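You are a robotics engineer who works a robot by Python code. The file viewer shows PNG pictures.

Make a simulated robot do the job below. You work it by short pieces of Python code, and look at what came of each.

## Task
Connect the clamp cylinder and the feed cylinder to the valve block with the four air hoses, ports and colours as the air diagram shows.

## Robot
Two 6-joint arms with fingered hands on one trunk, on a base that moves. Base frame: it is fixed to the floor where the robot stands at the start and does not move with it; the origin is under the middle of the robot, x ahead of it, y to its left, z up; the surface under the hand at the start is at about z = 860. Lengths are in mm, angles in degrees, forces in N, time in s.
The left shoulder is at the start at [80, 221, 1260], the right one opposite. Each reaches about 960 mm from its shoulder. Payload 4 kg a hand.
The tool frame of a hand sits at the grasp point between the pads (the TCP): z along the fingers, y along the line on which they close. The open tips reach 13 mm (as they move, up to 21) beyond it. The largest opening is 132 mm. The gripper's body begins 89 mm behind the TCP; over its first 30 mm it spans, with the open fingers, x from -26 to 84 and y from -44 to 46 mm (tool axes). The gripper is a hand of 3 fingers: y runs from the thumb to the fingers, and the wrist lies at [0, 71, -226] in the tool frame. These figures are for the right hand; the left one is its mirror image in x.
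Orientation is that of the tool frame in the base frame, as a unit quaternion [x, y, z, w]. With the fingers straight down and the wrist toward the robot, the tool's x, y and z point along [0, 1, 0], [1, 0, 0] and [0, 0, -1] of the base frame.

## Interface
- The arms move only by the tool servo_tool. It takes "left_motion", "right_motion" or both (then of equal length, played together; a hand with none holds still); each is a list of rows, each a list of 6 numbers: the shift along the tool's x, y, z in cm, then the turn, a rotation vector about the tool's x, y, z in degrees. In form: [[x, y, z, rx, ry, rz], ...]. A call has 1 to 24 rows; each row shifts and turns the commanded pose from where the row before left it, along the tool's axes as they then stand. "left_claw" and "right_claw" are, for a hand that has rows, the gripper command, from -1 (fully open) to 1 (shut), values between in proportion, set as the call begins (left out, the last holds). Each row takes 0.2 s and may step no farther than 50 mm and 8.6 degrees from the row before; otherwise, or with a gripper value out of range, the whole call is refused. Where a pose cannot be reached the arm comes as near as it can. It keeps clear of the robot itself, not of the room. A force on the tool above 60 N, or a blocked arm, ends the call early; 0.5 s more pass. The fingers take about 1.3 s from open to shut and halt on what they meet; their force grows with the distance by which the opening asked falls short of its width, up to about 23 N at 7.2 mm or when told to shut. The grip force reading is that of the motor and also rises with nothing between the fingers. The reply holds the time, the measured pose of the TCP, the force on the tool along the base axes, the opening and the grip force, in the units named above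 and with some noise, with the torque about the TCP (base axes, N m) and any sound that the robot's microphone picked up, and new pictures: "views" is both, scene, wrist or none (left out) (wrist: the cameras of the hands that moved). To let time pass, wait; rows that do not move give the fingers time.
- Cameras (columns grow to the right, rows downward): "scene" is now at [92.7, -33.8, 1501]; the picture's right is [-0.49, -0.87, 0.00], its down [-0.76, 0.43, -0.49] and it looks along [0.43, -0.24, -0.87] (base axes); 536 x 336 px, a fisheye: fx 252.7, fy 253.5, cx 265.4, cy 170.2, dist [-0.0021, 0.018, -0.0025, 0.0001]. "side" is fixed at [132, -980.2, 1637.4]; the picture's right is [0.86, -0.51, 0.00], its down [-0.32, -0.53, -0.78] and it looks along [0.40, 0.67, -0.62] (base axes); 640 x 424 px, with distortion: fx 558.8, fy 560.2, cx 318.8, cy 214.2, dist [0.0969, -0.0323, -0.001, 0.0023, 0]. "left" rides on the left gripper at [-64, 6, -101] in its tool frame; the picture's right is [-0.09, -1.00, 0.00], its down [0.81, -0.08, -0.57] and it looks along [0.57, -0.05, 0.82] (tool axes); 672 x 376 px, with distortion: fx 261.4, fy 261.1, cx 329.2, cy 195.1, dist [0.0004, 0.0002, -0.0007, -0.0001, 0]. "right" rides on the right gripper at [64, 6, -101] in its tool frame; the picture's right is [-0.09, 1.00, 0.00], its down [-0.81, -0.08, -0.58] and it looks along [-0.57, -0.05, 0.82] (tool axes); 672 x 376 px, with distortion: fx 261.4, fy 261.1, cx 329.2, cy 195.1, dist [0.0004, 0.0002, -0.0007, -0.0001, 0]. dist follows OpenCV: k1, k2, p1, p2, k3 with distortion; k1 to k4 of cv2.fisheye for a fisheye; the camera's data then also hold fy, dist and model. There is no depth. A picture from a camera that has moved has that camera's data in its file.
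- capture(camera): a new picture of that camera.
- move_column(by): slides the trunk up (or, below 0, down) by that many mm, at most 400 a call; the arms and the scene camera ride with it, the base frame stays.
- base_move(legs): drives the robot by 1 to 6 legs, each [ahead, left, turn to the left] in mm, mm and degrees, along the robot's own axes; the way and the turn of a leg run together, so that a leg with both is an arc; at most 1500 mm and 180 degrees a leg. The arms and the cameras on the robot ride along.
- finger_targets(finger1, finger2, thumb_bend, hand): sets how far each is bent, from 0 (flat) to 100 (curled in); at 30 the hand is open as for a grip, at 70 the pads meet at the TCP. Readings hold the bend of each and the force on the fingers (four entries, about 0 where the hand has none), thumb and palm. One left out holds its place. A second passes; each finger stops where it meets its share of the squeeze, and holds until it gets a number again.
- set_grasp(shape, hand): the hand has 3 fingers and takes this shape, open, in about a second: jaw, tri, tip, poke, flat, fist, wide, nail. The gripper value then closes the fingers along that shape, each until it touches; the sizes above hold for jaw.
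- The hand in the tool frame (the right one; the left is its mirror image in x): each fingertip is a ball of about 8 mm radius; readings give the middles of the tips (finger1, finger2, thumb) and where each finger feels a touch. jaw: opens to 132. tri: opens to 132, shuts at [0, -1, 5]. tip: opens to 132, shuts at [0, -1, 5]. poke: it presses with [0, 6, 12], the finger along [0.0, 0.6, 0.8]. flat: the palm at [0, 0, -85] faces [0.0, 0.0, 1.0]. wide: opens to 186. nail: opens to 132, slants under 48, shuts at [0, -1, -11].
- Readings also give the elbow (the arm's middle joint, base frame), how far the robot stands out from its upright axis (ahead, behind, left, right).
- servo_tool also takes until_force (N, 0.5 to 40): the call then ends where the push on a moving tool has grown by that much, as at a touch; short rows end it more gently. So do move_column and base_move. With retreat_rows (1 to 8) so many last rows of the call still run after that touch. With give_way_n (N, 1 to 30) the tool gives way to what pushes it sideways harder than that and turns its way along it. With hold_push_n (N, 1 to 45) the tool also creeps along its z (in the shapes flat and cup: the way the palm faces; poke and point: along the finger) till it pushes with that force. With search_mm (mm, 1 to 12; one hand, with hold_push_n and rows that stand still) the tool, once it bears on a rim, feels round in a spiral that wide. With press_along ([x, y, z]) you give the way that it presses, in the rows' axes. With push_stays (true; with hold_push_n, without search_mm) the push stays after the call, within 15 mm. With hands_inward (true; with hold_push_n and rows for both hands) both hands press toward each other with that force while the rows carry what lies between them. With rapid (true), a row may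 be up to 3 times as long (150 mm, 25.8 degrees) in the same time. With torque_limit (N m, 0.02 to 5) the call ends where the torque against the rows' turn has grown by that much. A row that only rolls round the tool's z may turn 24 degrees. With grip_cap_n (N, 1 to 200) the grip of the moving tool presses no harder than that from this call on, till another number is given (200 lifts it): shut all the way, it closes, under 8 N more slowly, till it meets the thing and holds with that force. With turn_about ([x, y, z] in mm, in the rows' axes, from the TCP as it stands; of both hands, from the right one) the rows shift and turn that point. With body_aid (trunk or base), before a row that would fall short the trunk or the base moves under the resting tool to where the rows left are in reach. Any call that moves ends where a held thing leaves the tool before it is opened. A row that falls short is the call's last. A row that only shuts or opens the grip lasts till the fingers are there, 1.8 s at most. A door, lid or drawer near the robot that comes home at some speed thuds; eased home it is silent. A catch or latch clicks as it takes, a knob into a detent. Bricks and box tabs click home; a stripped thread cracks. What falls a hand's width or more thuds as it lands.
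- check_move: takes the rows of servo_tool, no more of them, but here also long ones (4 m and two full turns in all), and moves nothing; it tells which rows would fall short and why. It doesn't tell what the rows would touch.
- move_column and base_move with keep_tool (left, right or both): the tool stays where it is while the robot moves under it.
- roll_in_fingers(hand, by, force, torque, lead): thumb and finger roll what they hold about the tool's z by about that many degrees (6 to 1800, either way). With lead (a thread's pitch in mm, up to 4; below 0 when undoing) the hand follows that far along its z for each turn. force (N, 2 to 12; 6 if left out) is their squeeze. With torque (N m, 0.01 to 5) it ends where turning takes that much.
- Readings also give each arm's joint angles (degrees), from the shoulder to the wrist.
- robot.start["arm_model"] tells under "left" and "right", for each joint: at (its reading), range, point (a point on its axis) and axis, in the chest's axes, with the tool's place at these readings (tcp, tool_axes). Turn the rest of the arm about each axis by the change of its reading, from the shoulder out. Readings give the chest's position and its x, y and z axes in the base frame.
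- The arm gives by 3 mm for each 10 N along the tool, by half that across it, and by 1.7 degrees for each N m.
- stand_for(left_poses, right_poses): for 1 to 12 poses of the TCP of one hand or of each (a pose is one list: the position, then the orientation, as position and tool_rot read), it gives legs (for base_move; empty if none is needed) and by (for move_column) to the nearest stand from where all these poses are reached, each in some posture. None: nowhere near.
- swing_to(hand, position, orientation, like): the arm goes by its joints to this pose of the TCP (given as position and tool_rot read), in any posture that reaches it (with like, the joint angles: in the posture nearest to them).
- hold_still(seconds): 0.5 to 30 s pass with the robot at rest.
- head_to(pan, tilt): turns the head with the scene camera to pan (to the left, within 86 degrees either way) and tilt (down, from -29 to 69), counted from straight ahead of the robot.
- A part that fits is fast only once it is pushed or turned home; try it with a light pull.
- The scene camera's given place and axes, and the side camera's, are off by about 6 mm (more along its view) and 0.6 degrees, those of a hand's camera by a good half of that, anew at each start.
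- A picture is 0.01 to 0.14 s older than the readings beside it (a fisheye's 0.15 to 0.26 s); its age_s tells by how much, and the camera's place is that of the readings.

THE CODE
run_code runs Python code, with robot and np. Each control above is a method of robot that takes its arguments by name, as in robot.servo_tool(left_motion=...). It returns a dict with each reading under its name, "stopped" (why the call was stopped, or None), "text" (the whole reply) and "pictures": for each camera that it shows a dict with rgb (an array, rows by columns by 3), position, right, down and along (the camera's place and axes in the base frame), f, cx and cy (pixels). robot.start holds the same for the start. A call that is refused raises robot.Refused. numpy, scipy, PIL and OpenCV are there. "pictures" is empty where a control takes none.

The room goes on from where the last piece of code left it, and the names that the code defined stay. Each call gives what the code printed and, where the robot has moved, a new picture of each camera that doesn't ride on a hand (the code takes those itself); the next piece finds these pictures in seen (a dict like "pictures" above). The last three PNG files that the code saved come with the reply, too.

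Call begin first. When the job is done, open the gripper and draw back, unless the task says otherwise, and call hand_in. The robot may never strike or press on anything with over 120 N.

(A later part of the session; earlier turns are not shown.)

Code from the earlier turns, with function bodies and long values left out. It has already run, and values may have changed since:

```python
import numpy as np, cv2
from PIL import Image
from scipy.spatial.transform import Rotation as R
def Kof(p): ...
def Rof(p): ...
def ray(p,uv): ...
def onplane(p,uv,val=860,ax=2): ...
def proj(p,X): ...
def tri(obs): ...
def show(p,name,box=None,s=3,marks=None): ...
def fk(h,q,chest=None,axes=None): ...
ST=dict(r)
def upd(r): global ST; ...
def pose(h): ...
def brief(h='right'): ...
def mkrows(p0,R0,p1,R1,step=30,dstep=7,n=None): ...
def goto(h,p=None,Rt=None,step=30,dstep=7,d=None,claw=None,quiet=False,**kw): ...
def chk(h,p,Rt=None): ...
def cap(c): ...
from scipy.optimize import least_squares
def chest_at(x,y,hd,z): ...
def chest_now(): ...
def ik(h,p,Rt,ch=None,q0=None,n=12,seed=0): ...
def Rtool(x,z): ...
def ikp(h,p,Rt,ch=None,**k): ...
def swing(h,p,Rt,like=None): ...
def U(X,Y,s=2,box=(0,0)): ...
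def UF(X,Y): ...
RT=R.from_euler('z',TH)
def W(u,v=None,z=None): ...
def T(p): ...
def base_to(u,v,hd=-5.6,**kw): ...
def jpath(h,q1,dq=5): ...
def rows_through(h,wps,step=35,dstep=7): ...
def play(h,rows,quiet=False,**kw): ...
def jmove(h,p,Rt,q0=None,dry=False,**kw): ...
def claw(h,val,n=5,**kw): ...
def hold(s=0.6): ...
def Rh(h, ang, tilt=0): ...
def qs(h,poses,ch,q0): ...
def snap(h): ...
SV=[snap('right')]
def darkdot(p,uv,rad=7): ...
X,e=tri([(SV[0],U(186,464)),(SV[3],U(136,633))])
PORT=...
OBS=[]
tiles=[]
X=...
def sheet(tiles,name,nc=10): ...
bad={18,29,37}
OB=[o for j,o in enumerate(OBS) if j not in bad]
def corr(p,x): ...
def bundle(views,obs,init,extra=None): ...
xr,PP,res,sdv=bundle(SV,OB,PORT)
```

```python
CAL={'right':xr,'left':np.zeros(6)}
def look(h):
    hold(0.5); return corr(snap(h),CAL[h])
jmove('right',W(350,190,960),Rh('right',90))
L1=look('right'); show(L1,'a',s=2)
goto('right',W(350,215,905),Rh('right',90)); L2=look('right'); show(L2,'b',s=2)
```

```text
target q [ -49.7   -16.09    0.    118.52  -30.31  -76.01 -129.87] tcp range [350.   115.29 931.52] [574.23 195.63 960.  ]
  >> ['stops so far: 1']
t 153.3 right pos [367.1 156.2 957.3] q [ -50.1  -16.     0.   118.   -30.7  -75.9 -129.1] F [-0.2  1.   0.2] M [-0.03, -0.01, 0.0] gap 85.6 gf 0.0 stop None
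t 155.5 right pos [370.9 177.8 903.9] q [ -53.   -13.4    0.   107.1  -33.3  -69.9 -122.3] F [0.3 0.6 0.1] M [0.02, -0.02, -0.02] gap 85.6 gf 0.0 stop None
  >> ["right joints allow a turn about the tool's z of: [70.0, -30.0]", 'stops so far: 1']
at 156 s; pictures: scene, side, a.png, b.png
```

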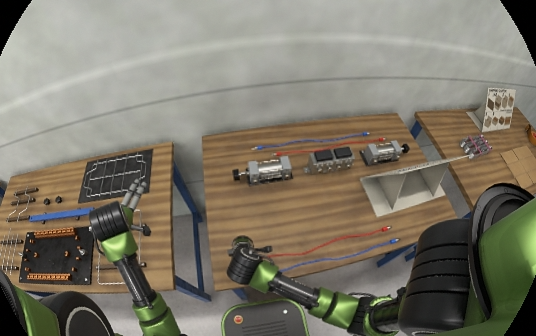

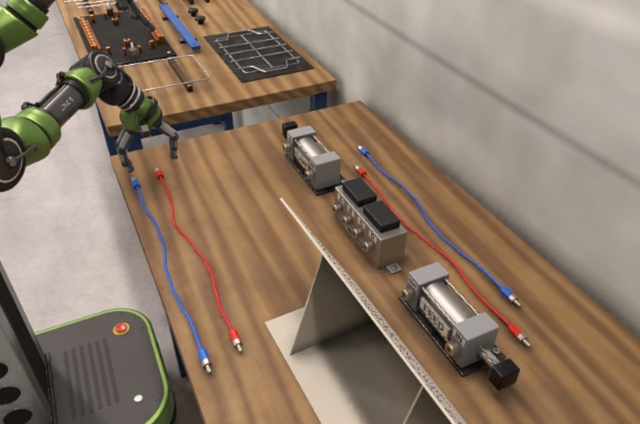

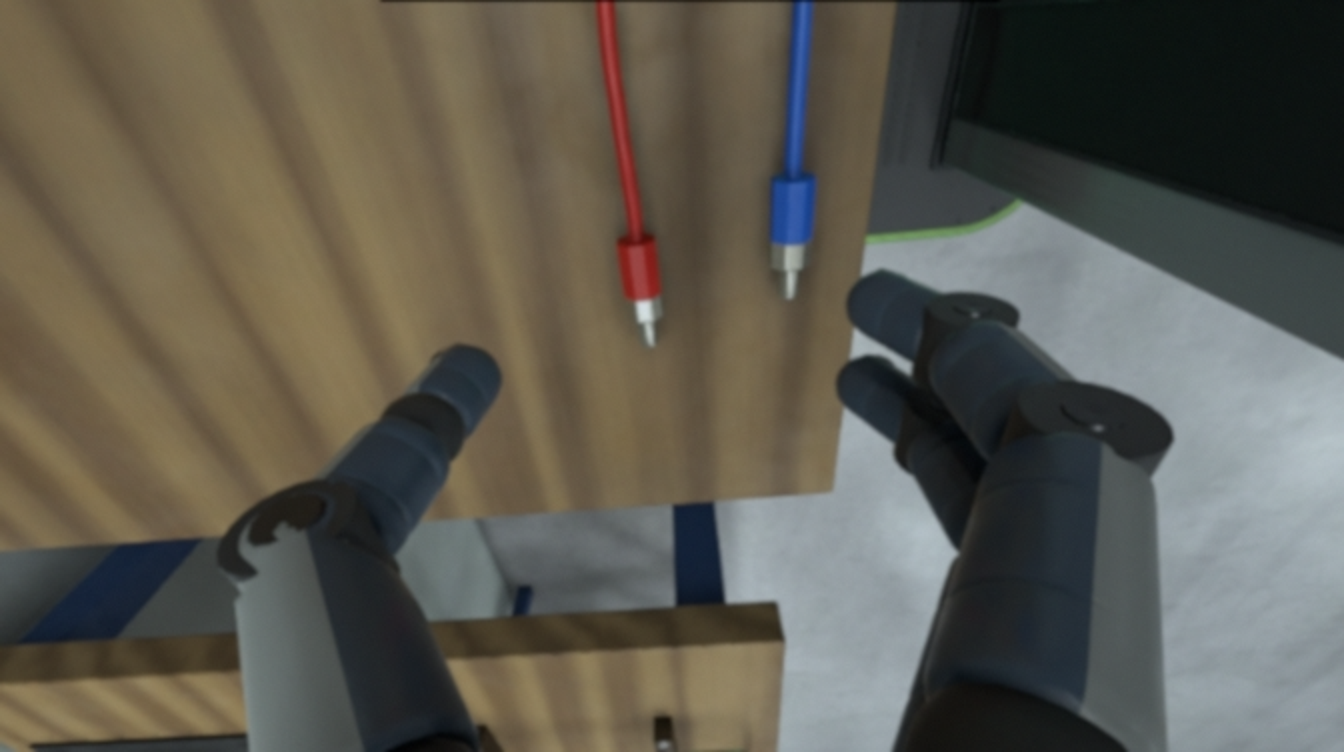

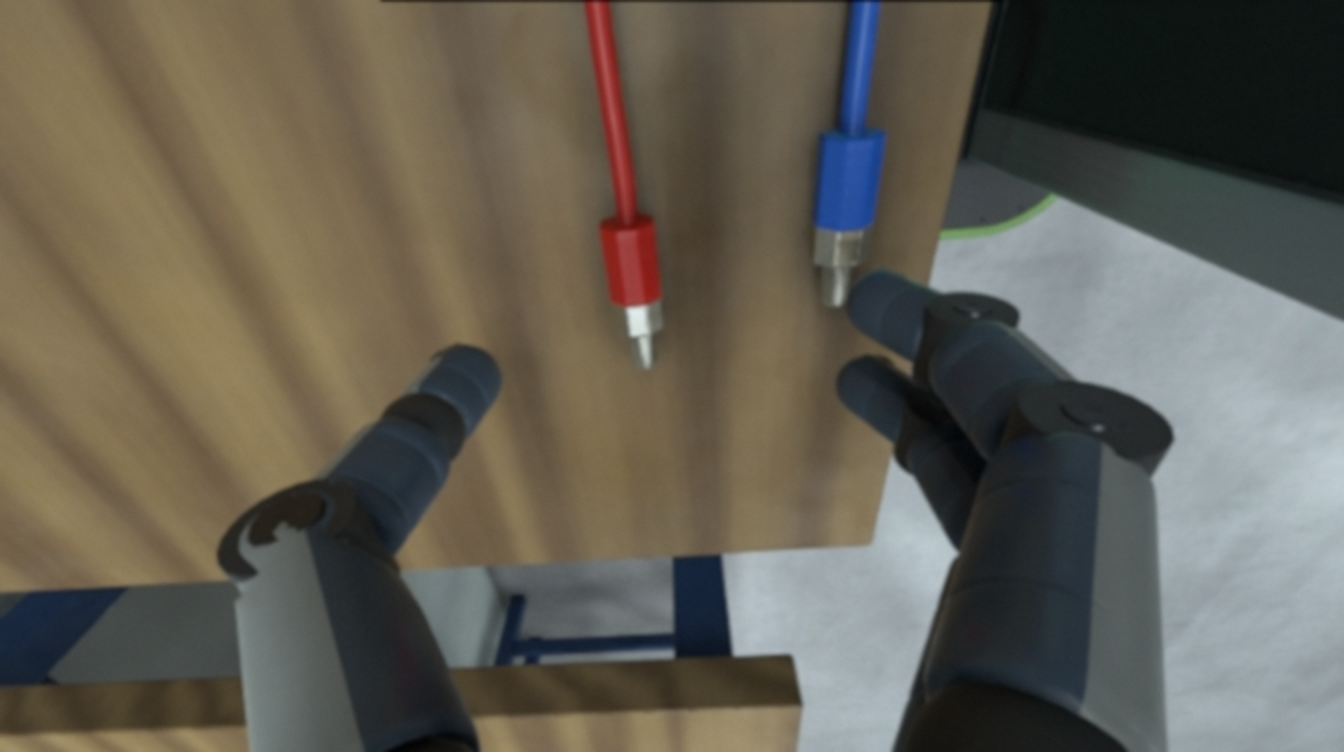

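```python
def ortho(p,c,z,half=50,res=0.2,grid=10,name=None):
    # top view in table frame: u up, v left
    n=int(2*half/res); g=(np.arange(n)+.5)*res-half
    vv,uu=np.meshgrid(c[1]-g,c[0]-g)
    X=RT.apply(np.c_[uu.ravel(),vv.ravel(),np.full(uu.size,z)])
    uv=proj(p,X).astype(np.float32); behind=((X-p['position'])@p['along'])<5; uv[behind]=-10
    im=cv2.remap(p['rgb'],uv[:,0].reshape(n,n),uv[:,1].reshape(n,n),cv2.INTER_CUBIC)
    if grid:
        ov=im.copy()
        for u in np.arange(np.ceil((c[0]-half)/grid)*grid,c[0]+half,grid):
            y=int(round((c[0]+half-u)/res-.5)); cv2.line(ov,(0,y),(n,y),(255,255,255),1); cv2.putText(im,'%d'%u,(1,y-2),0,0.38,(255,255,0));cv2.putText(ov,'%d'%u,(1,y-2),0,0.38,(255,255,0))
        for v in np.arange(np.ceil((c[1]-half)/grid)*grid,c[1]+half,grid):
            x=int(round((c[1]+half-v)/res-.5)); cv2.line(ov,(x,0),(x,n),(255,255,255),1); cv2.putText(im,'%d'%v,(x+1,10),0,0.38,(255,255,0));cv2.putText(ov,'%d'%v,(x+1,10),0,0.38,(255,255,0))
        im=cv2.addWeighted(im,0.75,ov,0.25,0)
    if name: Image.fromarray(im).save(name+'.png')
    return im
goto('right',W(370,240,905),Rh('right',25)); L3=look('right'); show(L3,'b',s=2)
X,e=tri([(L1,U(651,346)),(L2,U(647,367))]);print(T(X),e)
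sheet([ortho(p,(360,215),868,half=45) for p in (L1,L2,L3)],'a',3)
```

```text
t 158.4 right pos [390.  204.  904.8] q [ -53.8    3.1    0.    90.8  -36.7 -111.2  -69.5] F [-0.6  0.1 -0.1] M [-0.01, -0.01, 0.01] gap 85.6 gf 0.2 stop None
  >> ["right joints allow a turn about the tool's z of: [0.0, -100.0]", 'stops so far: 1']
[355.64 205.35 914.08] [0.15253111156075352, 0.15253111156069551]
at 159 s; pictures: scene, side, b.png, a.png
```

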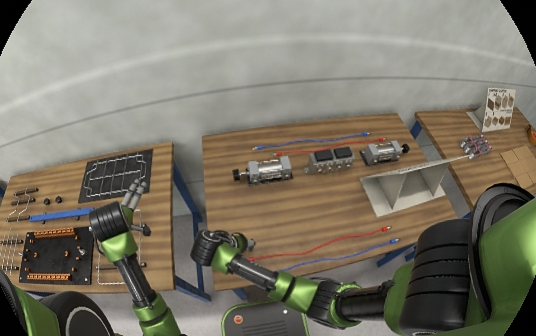

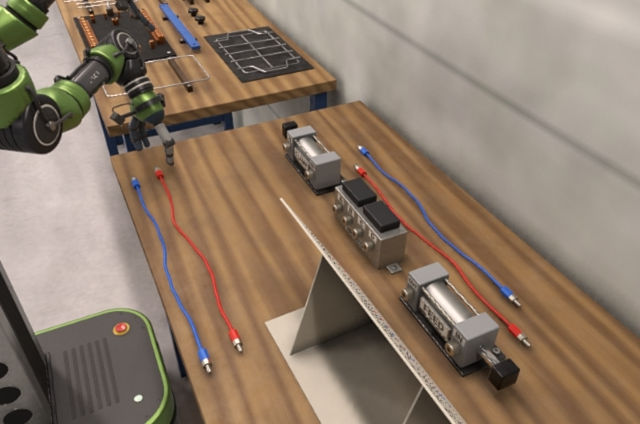

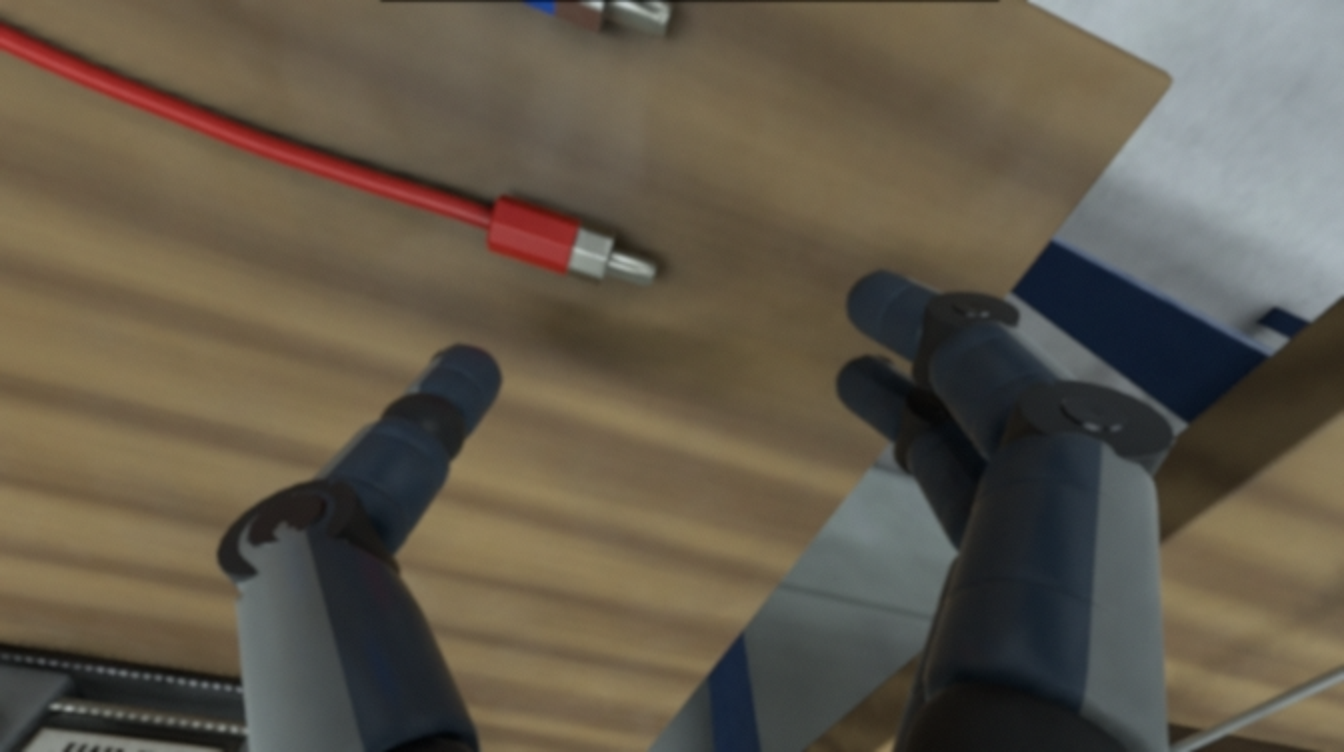

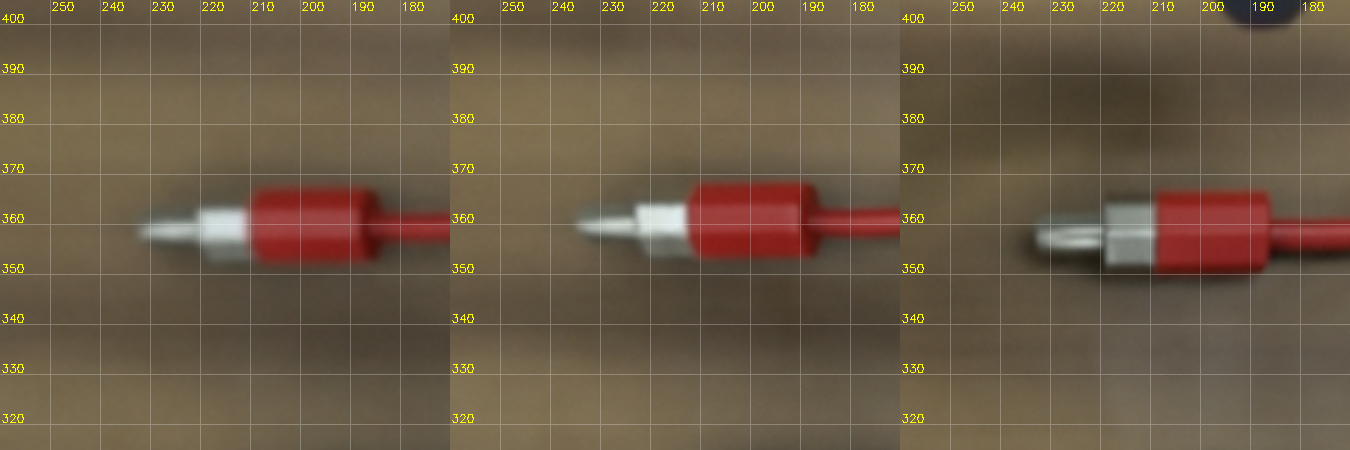

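```python
def cl(gap): return float(1-2*gap/132)
def rel(h,d,n=1,**kw):
    # relative straight move, d in table frame
    p0,R0=pose(h); dd=R0.inv().apply(W(d))/n/10
    return play(h,[[float(x) for x in dd]+[0,0,0]]*n,quiet=True,**kw)
def st(h):
    print('  %s T'%h,T(ST[h+'_position']),'F',T(ST[h+'_contact_force']),'M',T(ST[h+'_moment']),'gap',ST[h+'_finger_gap'],'gf',ST[h+'_grasp_force'])
def settle(h,p,Rt,it=2):
    for _ in range(it):
        hold(0.5); ps=[]; 
        for _ in range(4): upd(robot.capture(camera=h)); ps.append(pose(h)[0])
        ST[h+'_position']=list(np.mean(ps,0))
        e=p-np.mean(ps,0); ea=np.degrees((pose(h)[1].inv()*Rt).magnitude())
        if np.linalg.norm(e)<0.6 and ea<0.4: break
        goto(h,p,Rt,quiet=True)
goto('right',W(360,202,900),Rh('right',90),claw=cl(36)); settle('right',W(360,202,900),Rh('right',90)); st('right'); print(ST['right_fingertips'])
goto('right',W(360,202,880),Rh('right',90),step=10,quiet=True)
L4=look('right')
rel('right',[0,0,-14],n=14,until_force=3); hold(); st('right'); print(ST['right_fingertips'],ST['right_finger forces'])
L5=look('right')
show(L5,'a',box=(230,80,430,280),s=4)
sheet([ortho(p,(360,215),868,half=45) for p in (L4,L5)],'b',2)
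```

```text
t 161.5 right pos [379.6 166.5 899.8] q [ -50.2  -13.9    0.   106.9  -32.6  -67.8 -124.3] F [-0.4 -0.7 -0.1] M [-0.01, 0.05, -0.01] gap 35.9 gf 0.1 stop None
  >> ["right joints allow a turn about the tool's z of: [70.0, -30.0]", 'stops so far: 1']
  right T [360.86 201.48 897.3 ] F [0.72 0.87 0.5 ] M [-0.03 -0.01 -0.01] gap 35.9 gf 0.1
[[12.2, 25.8, 5.1], [-12.0, 25.7, 4.6], [-0.2, -26.8, 3.5]]
  >> ['stops so far: 1', "stopped in row 10 (right hand): the force on the tool changed by as much as was asked; the commanded pose now lies on the row's line, as far along as the tool got"]
  right T [359.64 200.65 874.3 ] F [ 0.86 -1.62  2.  ] M [-0.02 -0.05  0.01] gap 36.7 gf 0.0
[[12.2, 25.8, 5.1], [-12.0, 25.7, 4.6], [-0.2, -26.8, 3.5]] [0.1, 0.2, 0.1, 0.0, 1.4, 0.0]
at 169 s; pictures: scene, side, a.png, b.png
```

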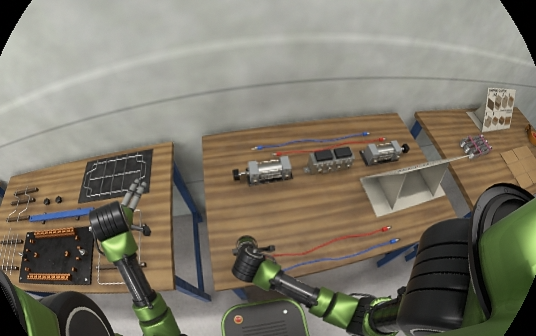

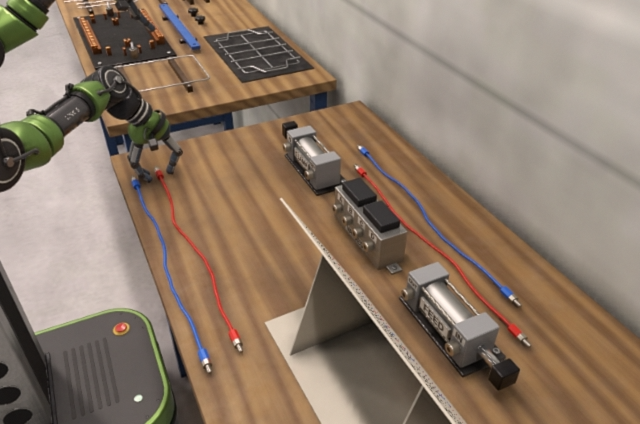

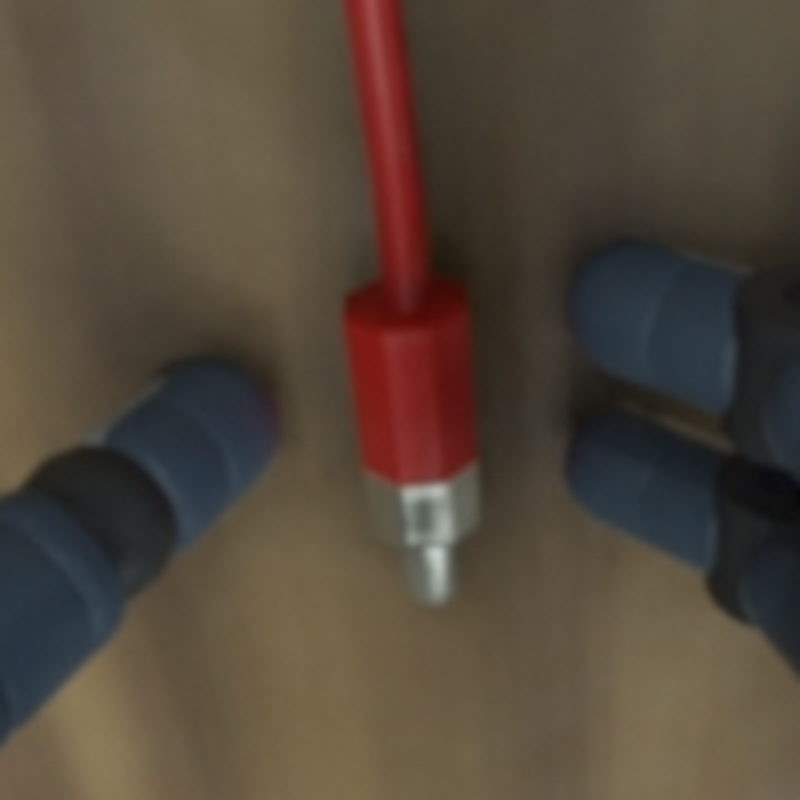

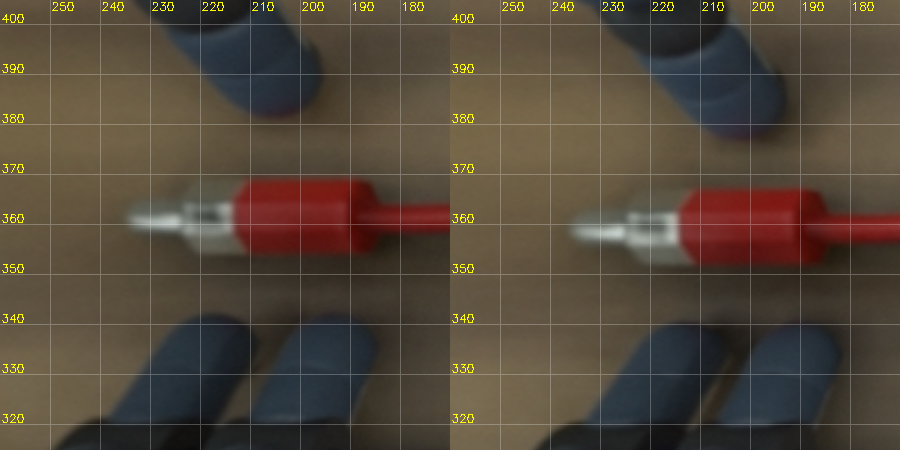

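```python
rel('right',[0,1,1.0])
claw('right',cl(18),4); claw('right',1,5); st('right'); print(ST['right_fingertips'],ST['right_finger forces'])
G1=look('right')
rel('right',[0,0,30],n=5); G2=look('right'); st('right'); print(ST['right_fingertips'],ST['right_finger forces'])
def crop(p,box=(250,100,410,260),s=4): return np.array(Image.fromarray(p['rgb']).crop(box).resize(((box[2]-box[0])*s,(box[3]-box[1])*s),Image.BICUBIC))
sheet([crop(G1),crop(G2)],'a',2)
sp=cap('side'); show(sp,'b',box=(100,120,260,260),s=6)
```

```text
>> ['stops so far: 1']
  right T [360.51 203.05 875.7 ] F [-0.89 -0.19 -0.3 ] M [0.03 0.03 0.  ] gap 11.5 gf 22.8
[[12.2, 12.3, 4.4], [-12.6, 13.7, 5.4], [-0.7, -11.8, 3.0]] [11.1, 10.0, 0.0, 0.1, 20.2, 0.0]
  >> ['stops so far: 1']
  right T [358.49 202.05 905.3 ] F [ 0.53 -0.25 -0.8 ] M [-0.01  0.04  0.02] gap 11.8 gf 22.7
[[12.2, 12.3, 4.4], [-12.6, 13.7, 5.4], [-0.7, -11.8, 3.0]] [11.5, 11.1, 0.0, 0.0, 21.7, 0.0]
at 175 s; pictures: scene, side, a.png, b.png
```

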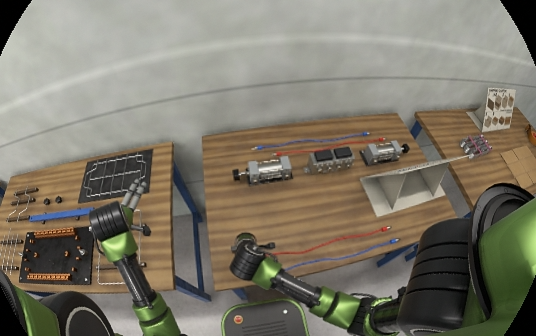

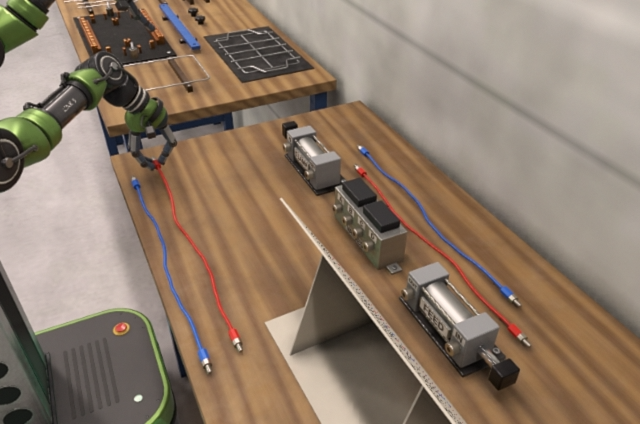

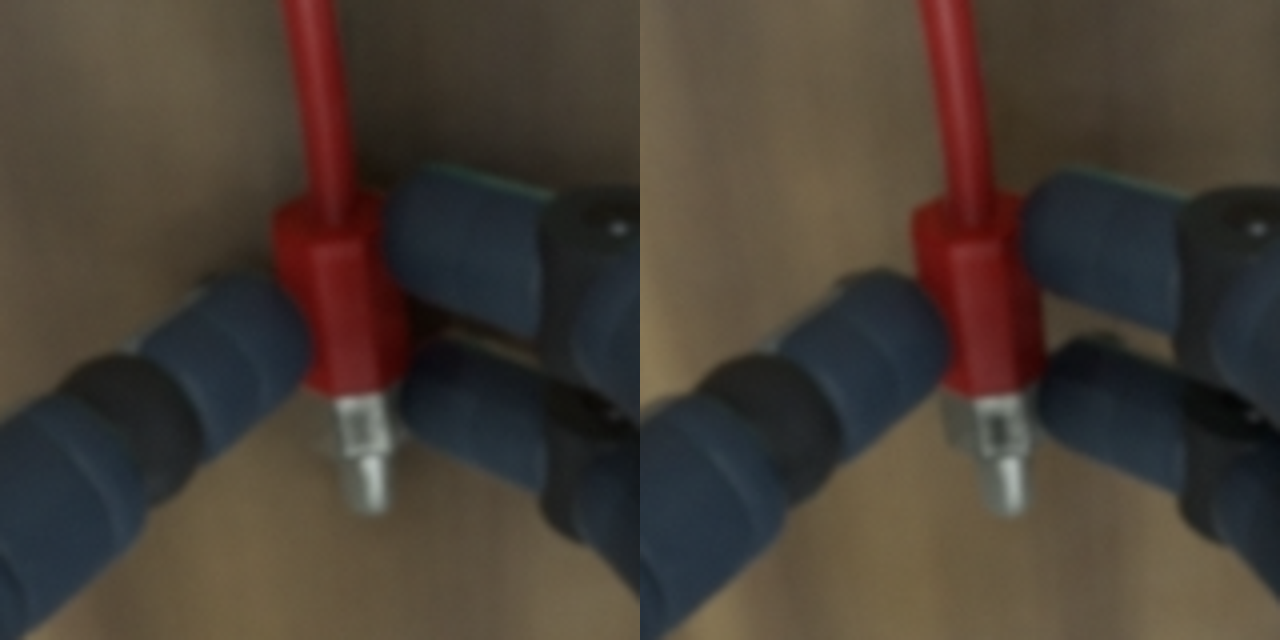

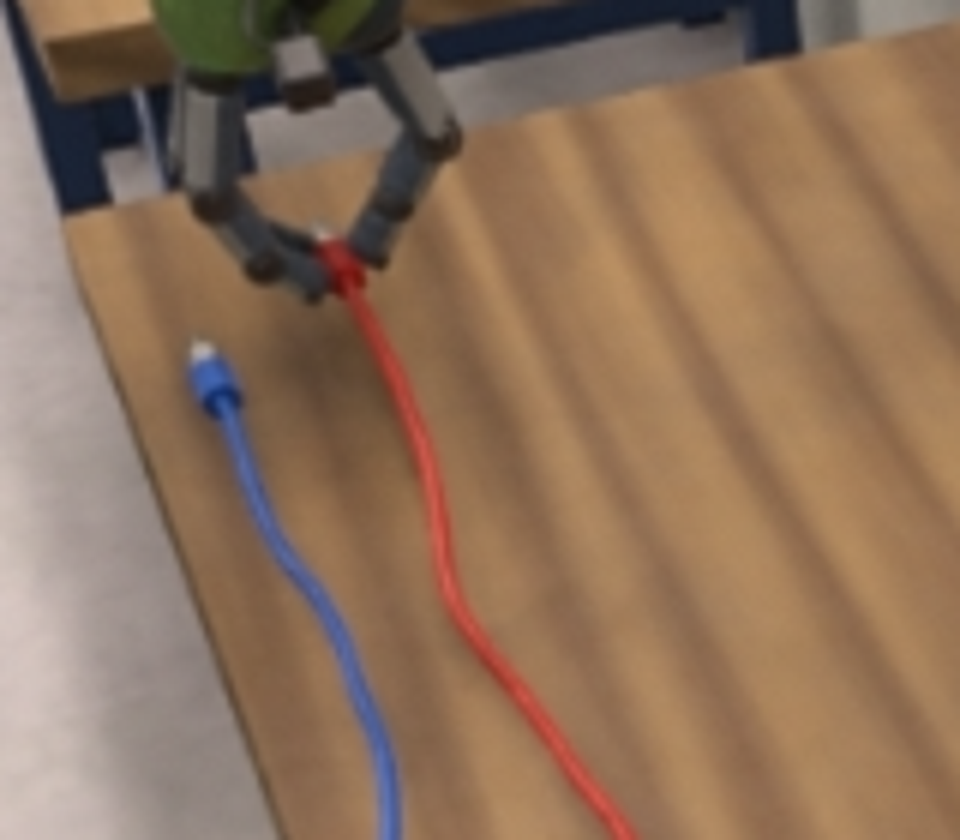

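```python
def toolcam(h,views):
    ps=[p['tR'].inv().apply(p['position']-p['tp']) for p in views]
    Rs_=R.from_matrix([p['tR'].inv().as_matrix()@Rof(p) for p in views]).mean().as_matrix()
    q={k:views[0][k] for k in ('f','fy','cx','cy','dist','model')}
    q['position']=np.mean(ps,0); q['right'],q['down'],q['along']=Rs_.T
    print(q['position'],np.std(ps,0)); return q
TC={'right':corr(toolcam('right',SV),xr)}
print(TC['right']['position'])
tc=TC['right']; B=(250,100)
def inhand(p,h): q=dict(TC[h]); q['rgb']=p['rgb']; return q
for nm,uv,z in [('tip',(368,516),3.7),('bound',(360,395),-0.2),('rear',(338,240),-0.2),('collarfront',(365,455),-0.2)]:
    print(nm,onplane(tc,U(*uv,4,B),z))
print(proj(tc,[[12.2,12.3,4.4],[-12.6,13.7,5.4],[-0.7,-11.8,3]]))
def plugpts(tip,d,roll=0,up=np.array([0,0,-1.])):
    d=d/np.linalg.norm(d); a=np.cross(d,up);a/=np.linalg.norm(a);b=np.cross(a,d)
    ang=np.radians(22.5+roll+45*np.arange(9)); ring=np.outer(np.cos(ang),a)+np.outer(np.sin(ang),b)
    return [tip-d*s+ring*r for s,r in ((0,3.6),(14,3.6),(14,7.8),(24,7.8),(46,7.8),(46,3))]
def overlay(q,tip,d,roll=0,box=(280,120,390,250),s=7,up=np.array([0,0,-1.]),extra=None):
    a=crop(q,box,s); f=lambda X:np.round((proj(q,X)-np.array(box[:2])+.5)*s-.5).astype(np.int32)
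    for rg in plugpts(tip,d,roll,up): cv2.polylines(a,[f(rg).reshape(-1,1,2)],False,(0,255,0),1)
    if extra is not None:
        for X in extra: cv2.drawMarker(a,tuple(int(x) for x in f(X)),(255,255,0),0,10,1)
    return a
sheet([overlay(inhand(G2,'right'),np.array([-31,1.5,7]),np.array([-1,0.04,0]),15,extra=[[12.2,12.3,4.4],[-12.6,13.7,5.4],[-0.7,-11.8,3]])],'a',1)
```

```text
[ 65.02   6.02 -99.45] [0.7  0.73 0.93]
[  70.02    3.44 -104.23]
tip [-28.35   1.77   3.7 ]
bound [-4.84  2.05 -0.2 ]
rear [16.5  1.  -0.2]
collarfront [-14.32   2.08  -0.2 ]
[[358.91 161.41]
 [362.49 202.54]
 [310.84 189.81]]
at 175 s; pictures: a.png
```

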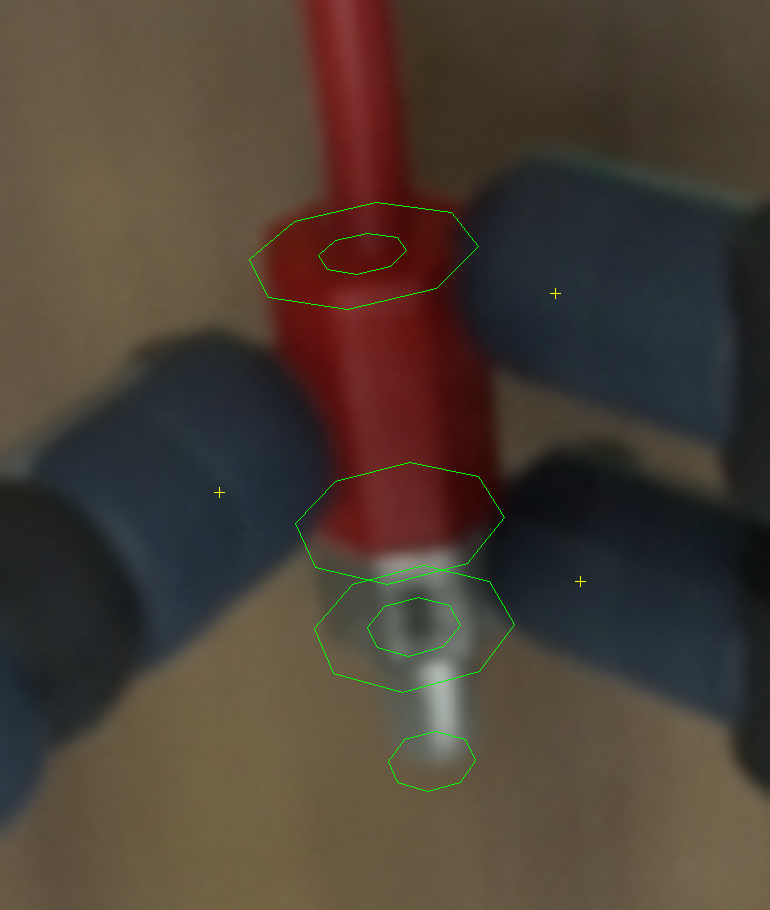

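```python
def ins_pose(h,port,tip,d,gap,yaw=0.5):
    # tool pose that puts the held plug's tip gap mm before the port, its axis along the port's
    R0=Rh(h,yaw); want=W(np.cos(np.radians(yaw)),np.sin(np.radians(yaw)),0)
    d=np.array(d,float);d/=np.linalg.norm(d); cur=R0.apply(d); ax=np.cross(cur,want)
    Rt=R.from_rotvec(ax/ (np.linalg.norm(ax)+1e-12)*np.arcsin(np.linalg.norm(ax)))*R0
    return port-gap*want-Rt.apply(tip),Rt
tip=np.array([-28.5,1.8,7.2]); dd=np.array([-1,0.025,0])
pi,Ri=ins_pose('right',PP['cIN'],tip,dd,30); print(T(pi))
jmove('right',W(480,170,925),Rh('right',55))
jmove('right',pi+[0,0,5],Ri); st('right')
pi,Ri=ins_pose('right',PP['cIN'],tip,dd,6); goto('right',pi,Ri,step=8); 
H1=look('right'); st('right'); show(H1,'a',box=(260,110,420,290),s=5,marks=proj(H1,PP['cIN']))
```

```text
[595.13 129.75 910.96]
target q [ -35.82    2.09    0.     94.82  -37.63  -83.25 -109.26] tcp range [388.3  170.   907.74] [480.   198.48 925.  ]
  >> ['stops so far: 1']
t 177.4 right pos [495.6 122.2 924.4] q [ -35.7    2.     0.    95.1  -37.6  -83.4 -109.1] F [ 0.  -0.5 -1.2] M [0.02, -0.04, 0.02] gap 11.7 gf 22.7 stop None
target q [ -24.15   27.02    0.     58.88  -36.57 -102.51  -67.74] tcp range [492.67 129.75 908.92] [595.13 169.18 920.37]
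  >> ['stops so far: 1']
t 179.8 right pos [605.8  71.2 916.5] q [ -24.2   26.8    0.    59.7  -36.8 -103.   -68.4] F [-0.1 -0.1  0.1] M [0.01, -0.03, 0.01] gap 11.4 gf 23.2 stop None
  right T [595.96 129.98 916.5 ] F [-0.09 -0.11  0.1 ] M [ 0.01 -0.03  0.01] gap 11.4 gf 23.2
t 181.0 right pos [627.5  69.6 910.2] q [-23.1  31.4   0.   51.2 -36.2 -99.3 -66.6] F [-0.1  0.4 -0.2] M [0.0, 0.0, 0.04] gap 11.4 gf 23.1 stop None
  >> ["right joints allow a turn about the tool's z of: [240.0, -100.0]", 'stops so far: 1']
  right T [618.02 130.43 910.1 ] F [ 0.19  0.12 -0.1 ] M [-0.02 -0.02 -0.01] gap 11.4 gf 22.6
at 182 s; pictures: scene, side, a.png
```

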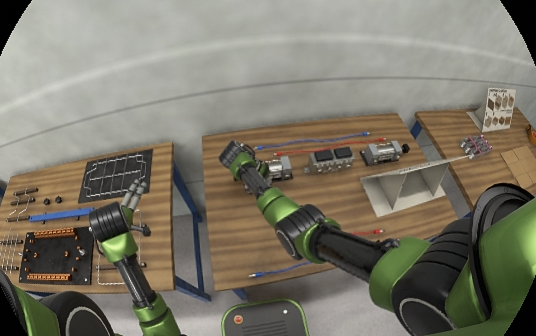

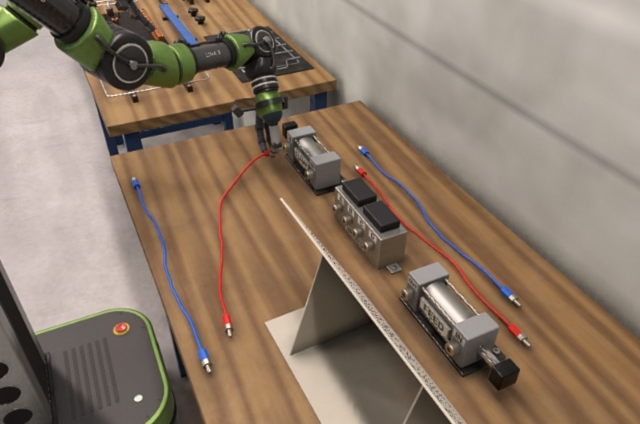

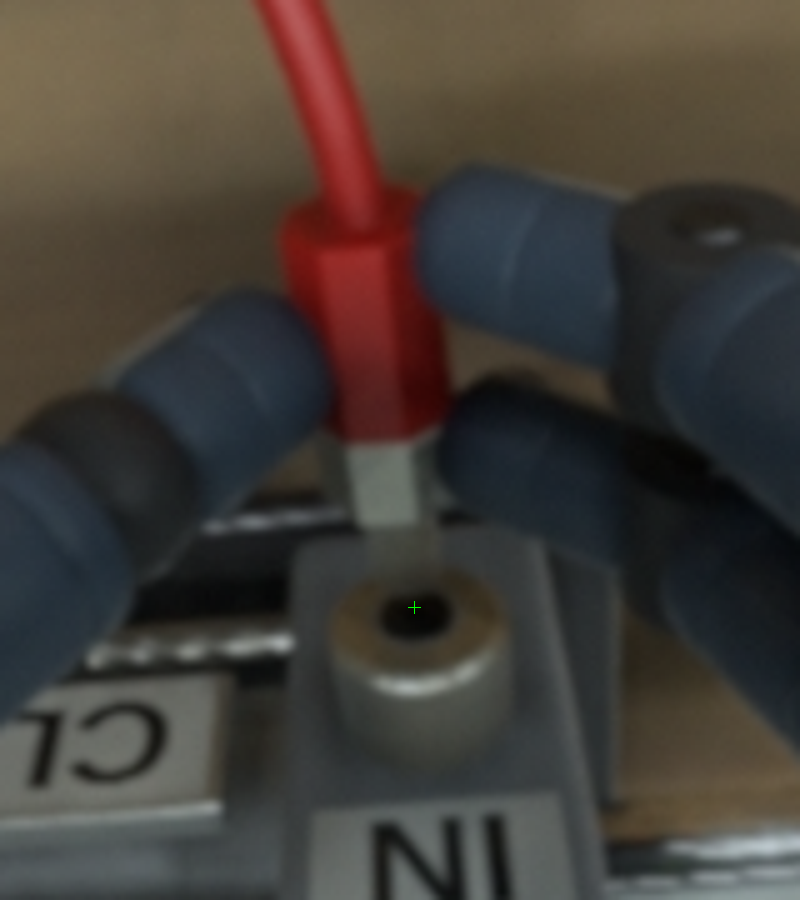

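```python
def port_offset(h,H,port,tip,d):
    dot=darkdot(H,proj(H,port),rad=5)
    ps=[]
    for _ in range(5): upd(robot.capture(camera=h)); ps.append(pose(h)[0])
    p0=np.mean(ps,0); R0=pose(h)[1]; pt=R0.inv().apply(port-p0)
    print('port in tool by readings',pt,'sd',np.std(ps,0))
    if dot is None: print('no dot'); pv=pt
    else: pv=onplane(TC[h],dot,pt[0],0); print('port in tool by picture',pv)
    off=T(R0.apply(pv-tip)); print('tip->port (u,v,z)',off); return off
off=port_offset('right',H1,PP['cIN'],tip,dd)
```

```text
port in tool by readings [-35.64   1.48   6.19] sd [0. 0. 0.]
port in tool by picture [-35.64   2.44   8.12]
tip->port (u,v,z) [ 7.14  0.52 -0.95]
at 182 s; pictures: none, as the robot has not moved
```

```python
rel('right',[0,0.4,-0.7]); hold(); st('right')
rel('right',[21,0.2,0],n=21,until_force=4); H2=look('right'); st('right')
show(H2,'a',box=(260,110,420,290),s=5,marks=proj(H2,PP['cIN']))
```

```text
>> ['stops so far: 1']
  right T [618.5  131.68 909.6 ] F [-0.4  -0.04 -0.6 ] M [ 0.02 -0.01  0.05] gap 11.0 gf 23.0
  >> ['stops so far: 1', "stopped in row 9 (right hand): the force on the tool changed by as much as was asked; the commanded pose now lies on the row's line, as far along as the tool got"]
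  right T [623.15 131.44 908.9 ] F [-1.18  0.79 -0.6 ] M [0.01 0.01 0.03] gap 11.0 gf 22.3
at 186 s; pictures: scene, side, a.png
```

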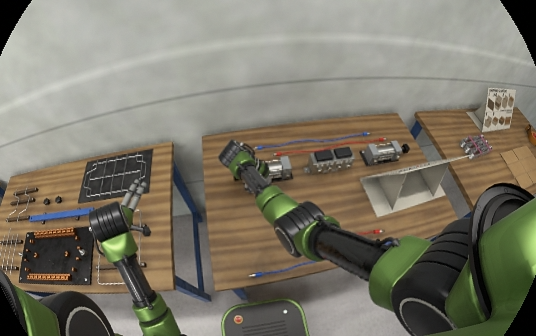

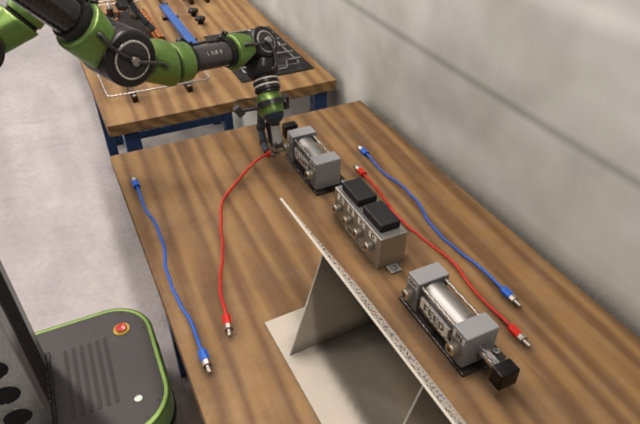

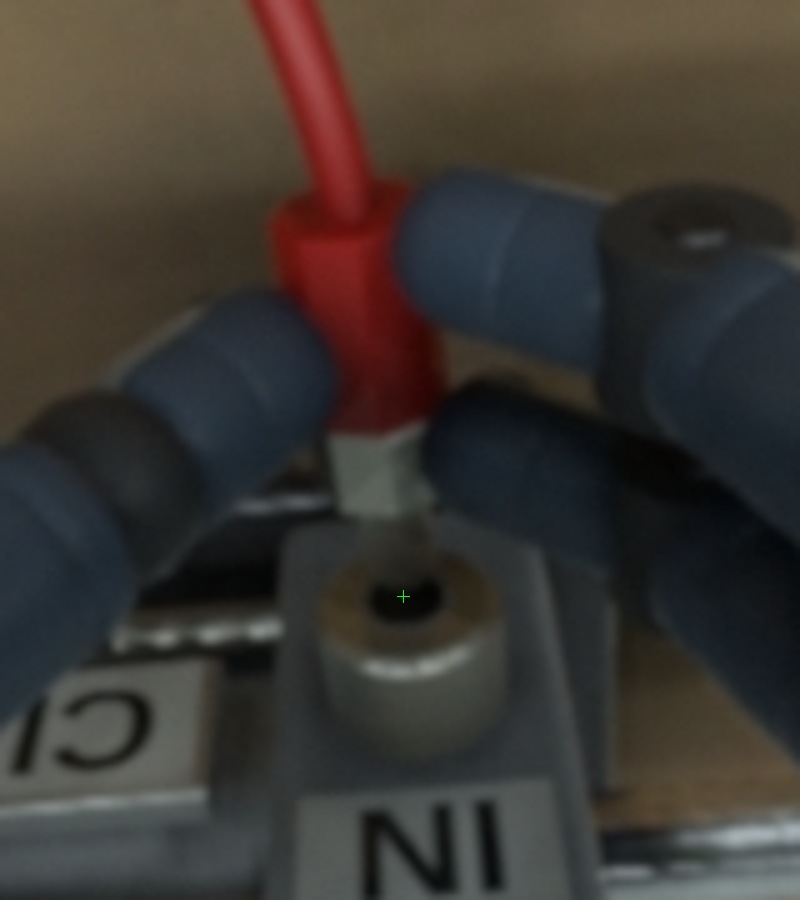

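```python
print(ST['right_fingertips'],ST['right_finger forces'],ST['right_bend'])
sp=cap('side'); show(sp,'b',box=(245,125,315,185),s=12)
rel('right',[-25,0,0],n=5); H3=look('right'); st('right'); print(ST['right_fingertips'],ST['right_finger forces'])
sheet([overlay(inhand(H3,'right'),np.array([-28,0.5,9]),np.array([-1,0.04,0]),30),overlay(inhand(G2,'right'),tip,dd,15)],'a',2)
```

```text
[[11.6, 10.3, 4.4], [-12.0, 12.1, 4.1], [0.0, -11.1, 3.6]] [9.1, 8.7, 0.0, 0.0, 16.0, 0.1] [69.0, 69.0, 67.0]
  >> ['stops so far: 1']
  right T [599.75 132.36 909.2 ] F [-0.6   0.95  0.3 ] M [ 0.01 -0.01  0.03] gap 11.0 gf 23.0
[[11.6, 10.3, 4.4], [-11.4, 11.8, 2.8], [0.0, -11.1, 3.6]] [9.2, 8.7, 0.0, 0.1, 16.0, 0.1]
at 188 s; pictures: scene, side, b.png, a.png
```

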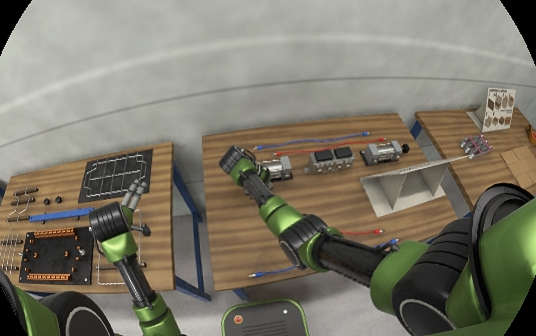

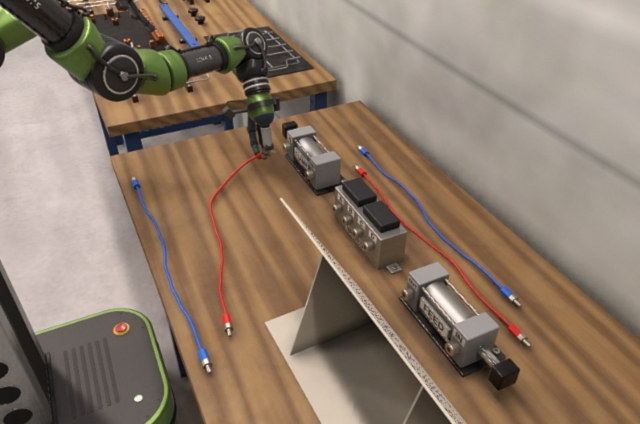

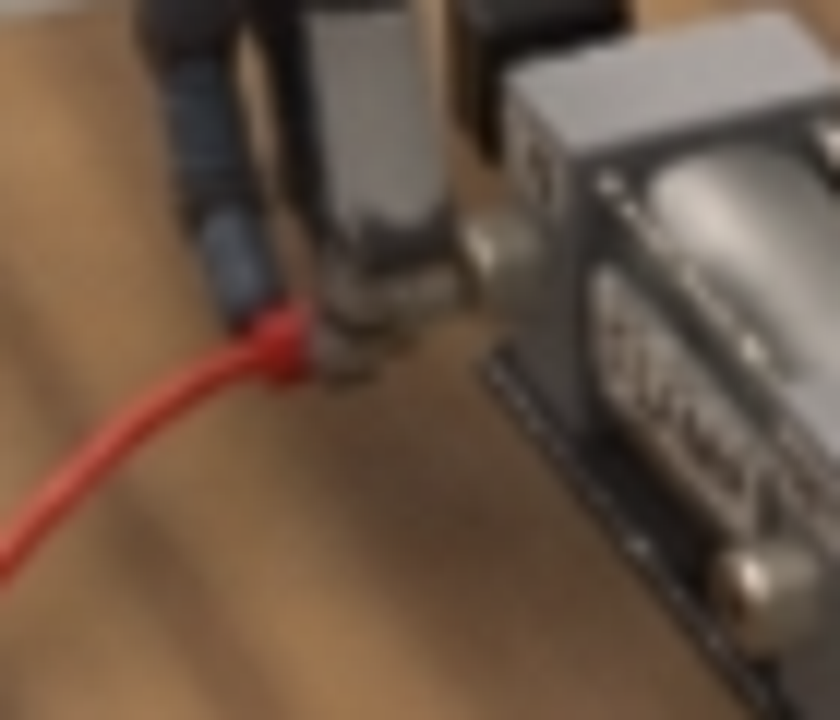

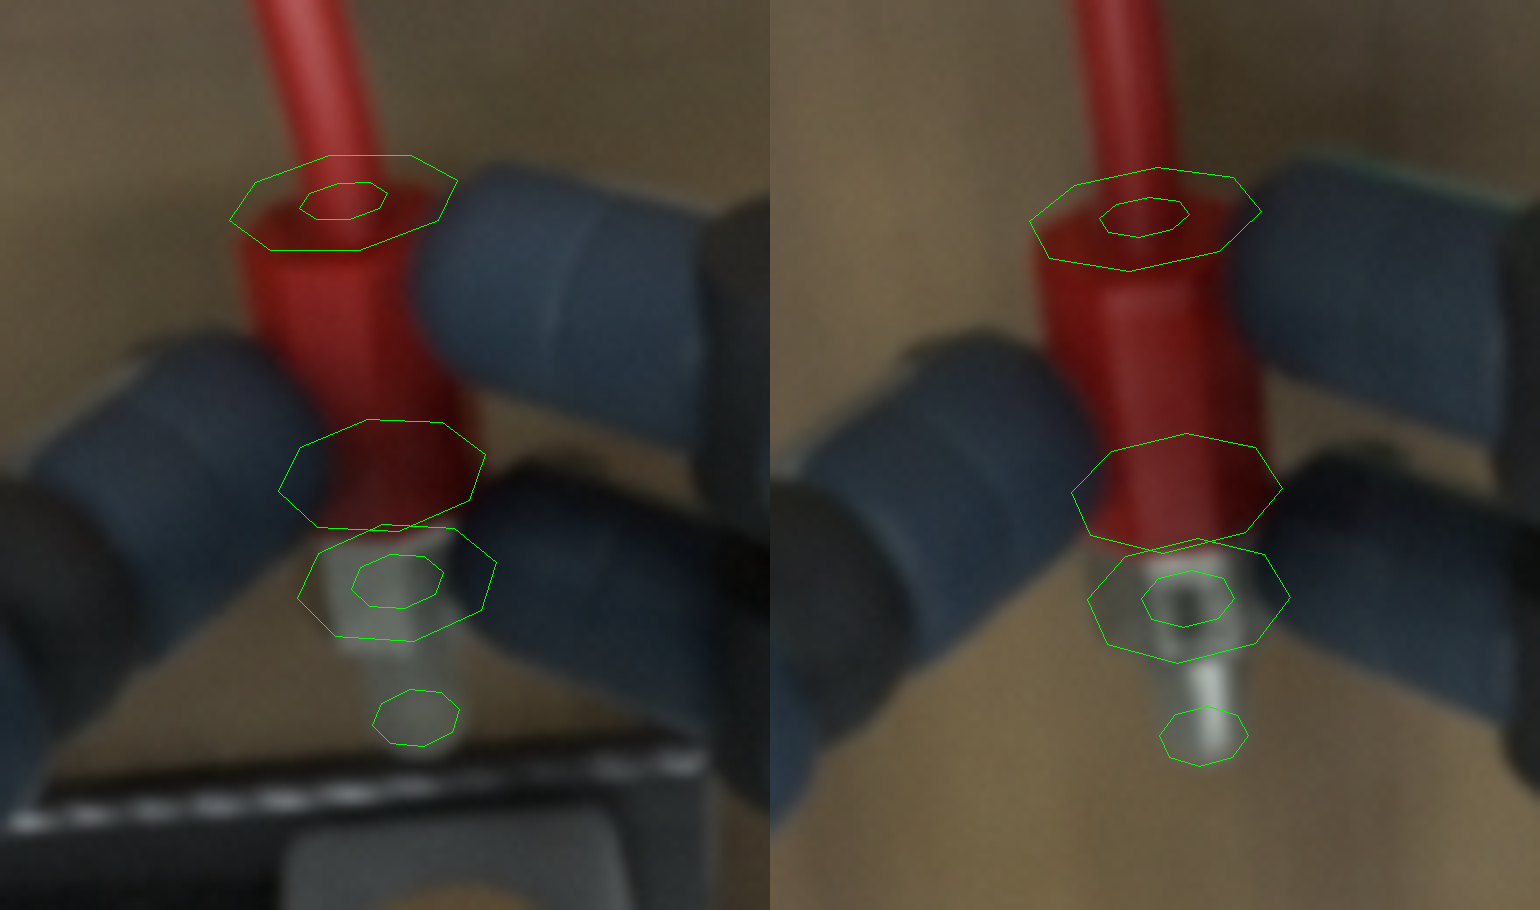

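```python
goto('right',W(570,131,888),Rh('right',0),step=10,quiet=True)
rel('right',[0,0,-14],n=14,until_force=2); hold(); st('right')
claw('right',cl(36),4); Q=look('right')
rel('right',[0,0,45],n=4); 
r=upd(robot.set_grasp(shape='nail',hand='right')); print(r['text'])
tl=[]
for g in (40,25,14,0):
    claw('right',cl(g),6); print(g,ST['right_finger_gap'],ST['right_fingertips'],ST['right_bend']); Q2=look('right'); tl.append(crop(Q2,(230,80,430,280),3))
    if g==14: show(cap('side'),'b',box=(205,85,315,195),s=8)
sheet(tl,'a',2)
```

```text
>> ['stops so far: 1', "stopped in row 14 (right hand): the force on the tool changed by as much as was asked; the commanded pose now lies on the row's line, as far along as the tool got"]
  right T [568.96 129.64 878.7 ] F [ 0.66 -0.54 -0.4 ] M [-0.02 -0.    0.  ] gap 11.1 gf 23.2
  >> ['stops so far: 1']
clock: 197.1
left_position: [547.8, 470.9, 1129.6]
left_tool_rot: [0.801, 0.403, 0.374, 0.234]
left_contact_force: [-0.1, 0.6, 0.5]
left_moment: [0.0, 0.02, -0.01]
left_finger_gap: 131.5
left_grasp_force: 0.0
left_shape: jaw
left_bend: [30.0, 30.0, 30.0]
left_finger forces: [0.0, 0.0, 0.0, 0.1, 0.0, 0.1]
left_fingertips: [[-11.5, 74.3, 5.4], [12.0, 74.4, 5.3], [0.7, -74.8, 3.7]]
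left_joint angles: [14.0, -11.3, 0.0, 137.8, -15.7, -105.0, -42.7]
left_elbow: [106.2, 403.3, 1142.5]
right_position: [578.0, 74.6, 922.4]
right_tool_rot: [0.048, 0.999, 0.0, 0.001]
right_contact_force: [0.6, -0.1, 0.2]
right_moment: [-0.01, 0.05, 0.03]
right_finger_gap: 131.0
right_grasp_force: 0.1
right_shape: nail
right_bend: [31.0, 31.0, 30.0]
right_finger forces: [0.0, 0.0, 0.0, 0.0, 0.0, 0.0]
right_fingertips: [[11.3, 71.5, 6.6], [-12.0, 72.6, 6.4], [0.2, -73.0, 4.1]]
right_joint angles: [-25.4, 21.3, 0.0, 69.3, -37.2, -106.3, -70.2]
right_elbow: [259.1, 28.6, 1185.7]
trunk travel left (down, up): [-772.0, 68.0]
robot x, y, heading: [40.3, 196.3, -5.8]
stands out: [596.0, 290.0, 375.0, 315.0]
chest position: [43.0, 198.5, 1519.1]
chest axes: [[0.9952, -0.0979, -0.0019], [0.0979, 0.9952, -0.0006], [0.002, 0.0004, 1.0]]
head pan, tilt: [-9.9, 55.0]
stops so far: 1
40 40.0 [[12.9, 27.8, -11.1], [-11.7, 28.3, -11.3], [-0.3, -28.8, -10.9]] [62.0, 62.0, 48.0]
25 24.6 [[12.4, 21.2, -11.0], [-11.8, 20.7, -11.1], [-0.4, -20.6, -11.7]] [68.0, 68.0, 48.0]
14 14.1 [[10.8, 15.1, -10.5], [-11.8, 15.4, -11.7], [0.1, -16.1, -12.3]] [71.0, 71.0, 52.0]
0 0.0 [[10.9, 3.4, -12.5], [-12.6, 2.6, -11.6], [-0.2, -1.9, -13.4]] [77.0, 77.0, 63.0]
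at 208 s; pictures: scene, side, b.png, a.png
```

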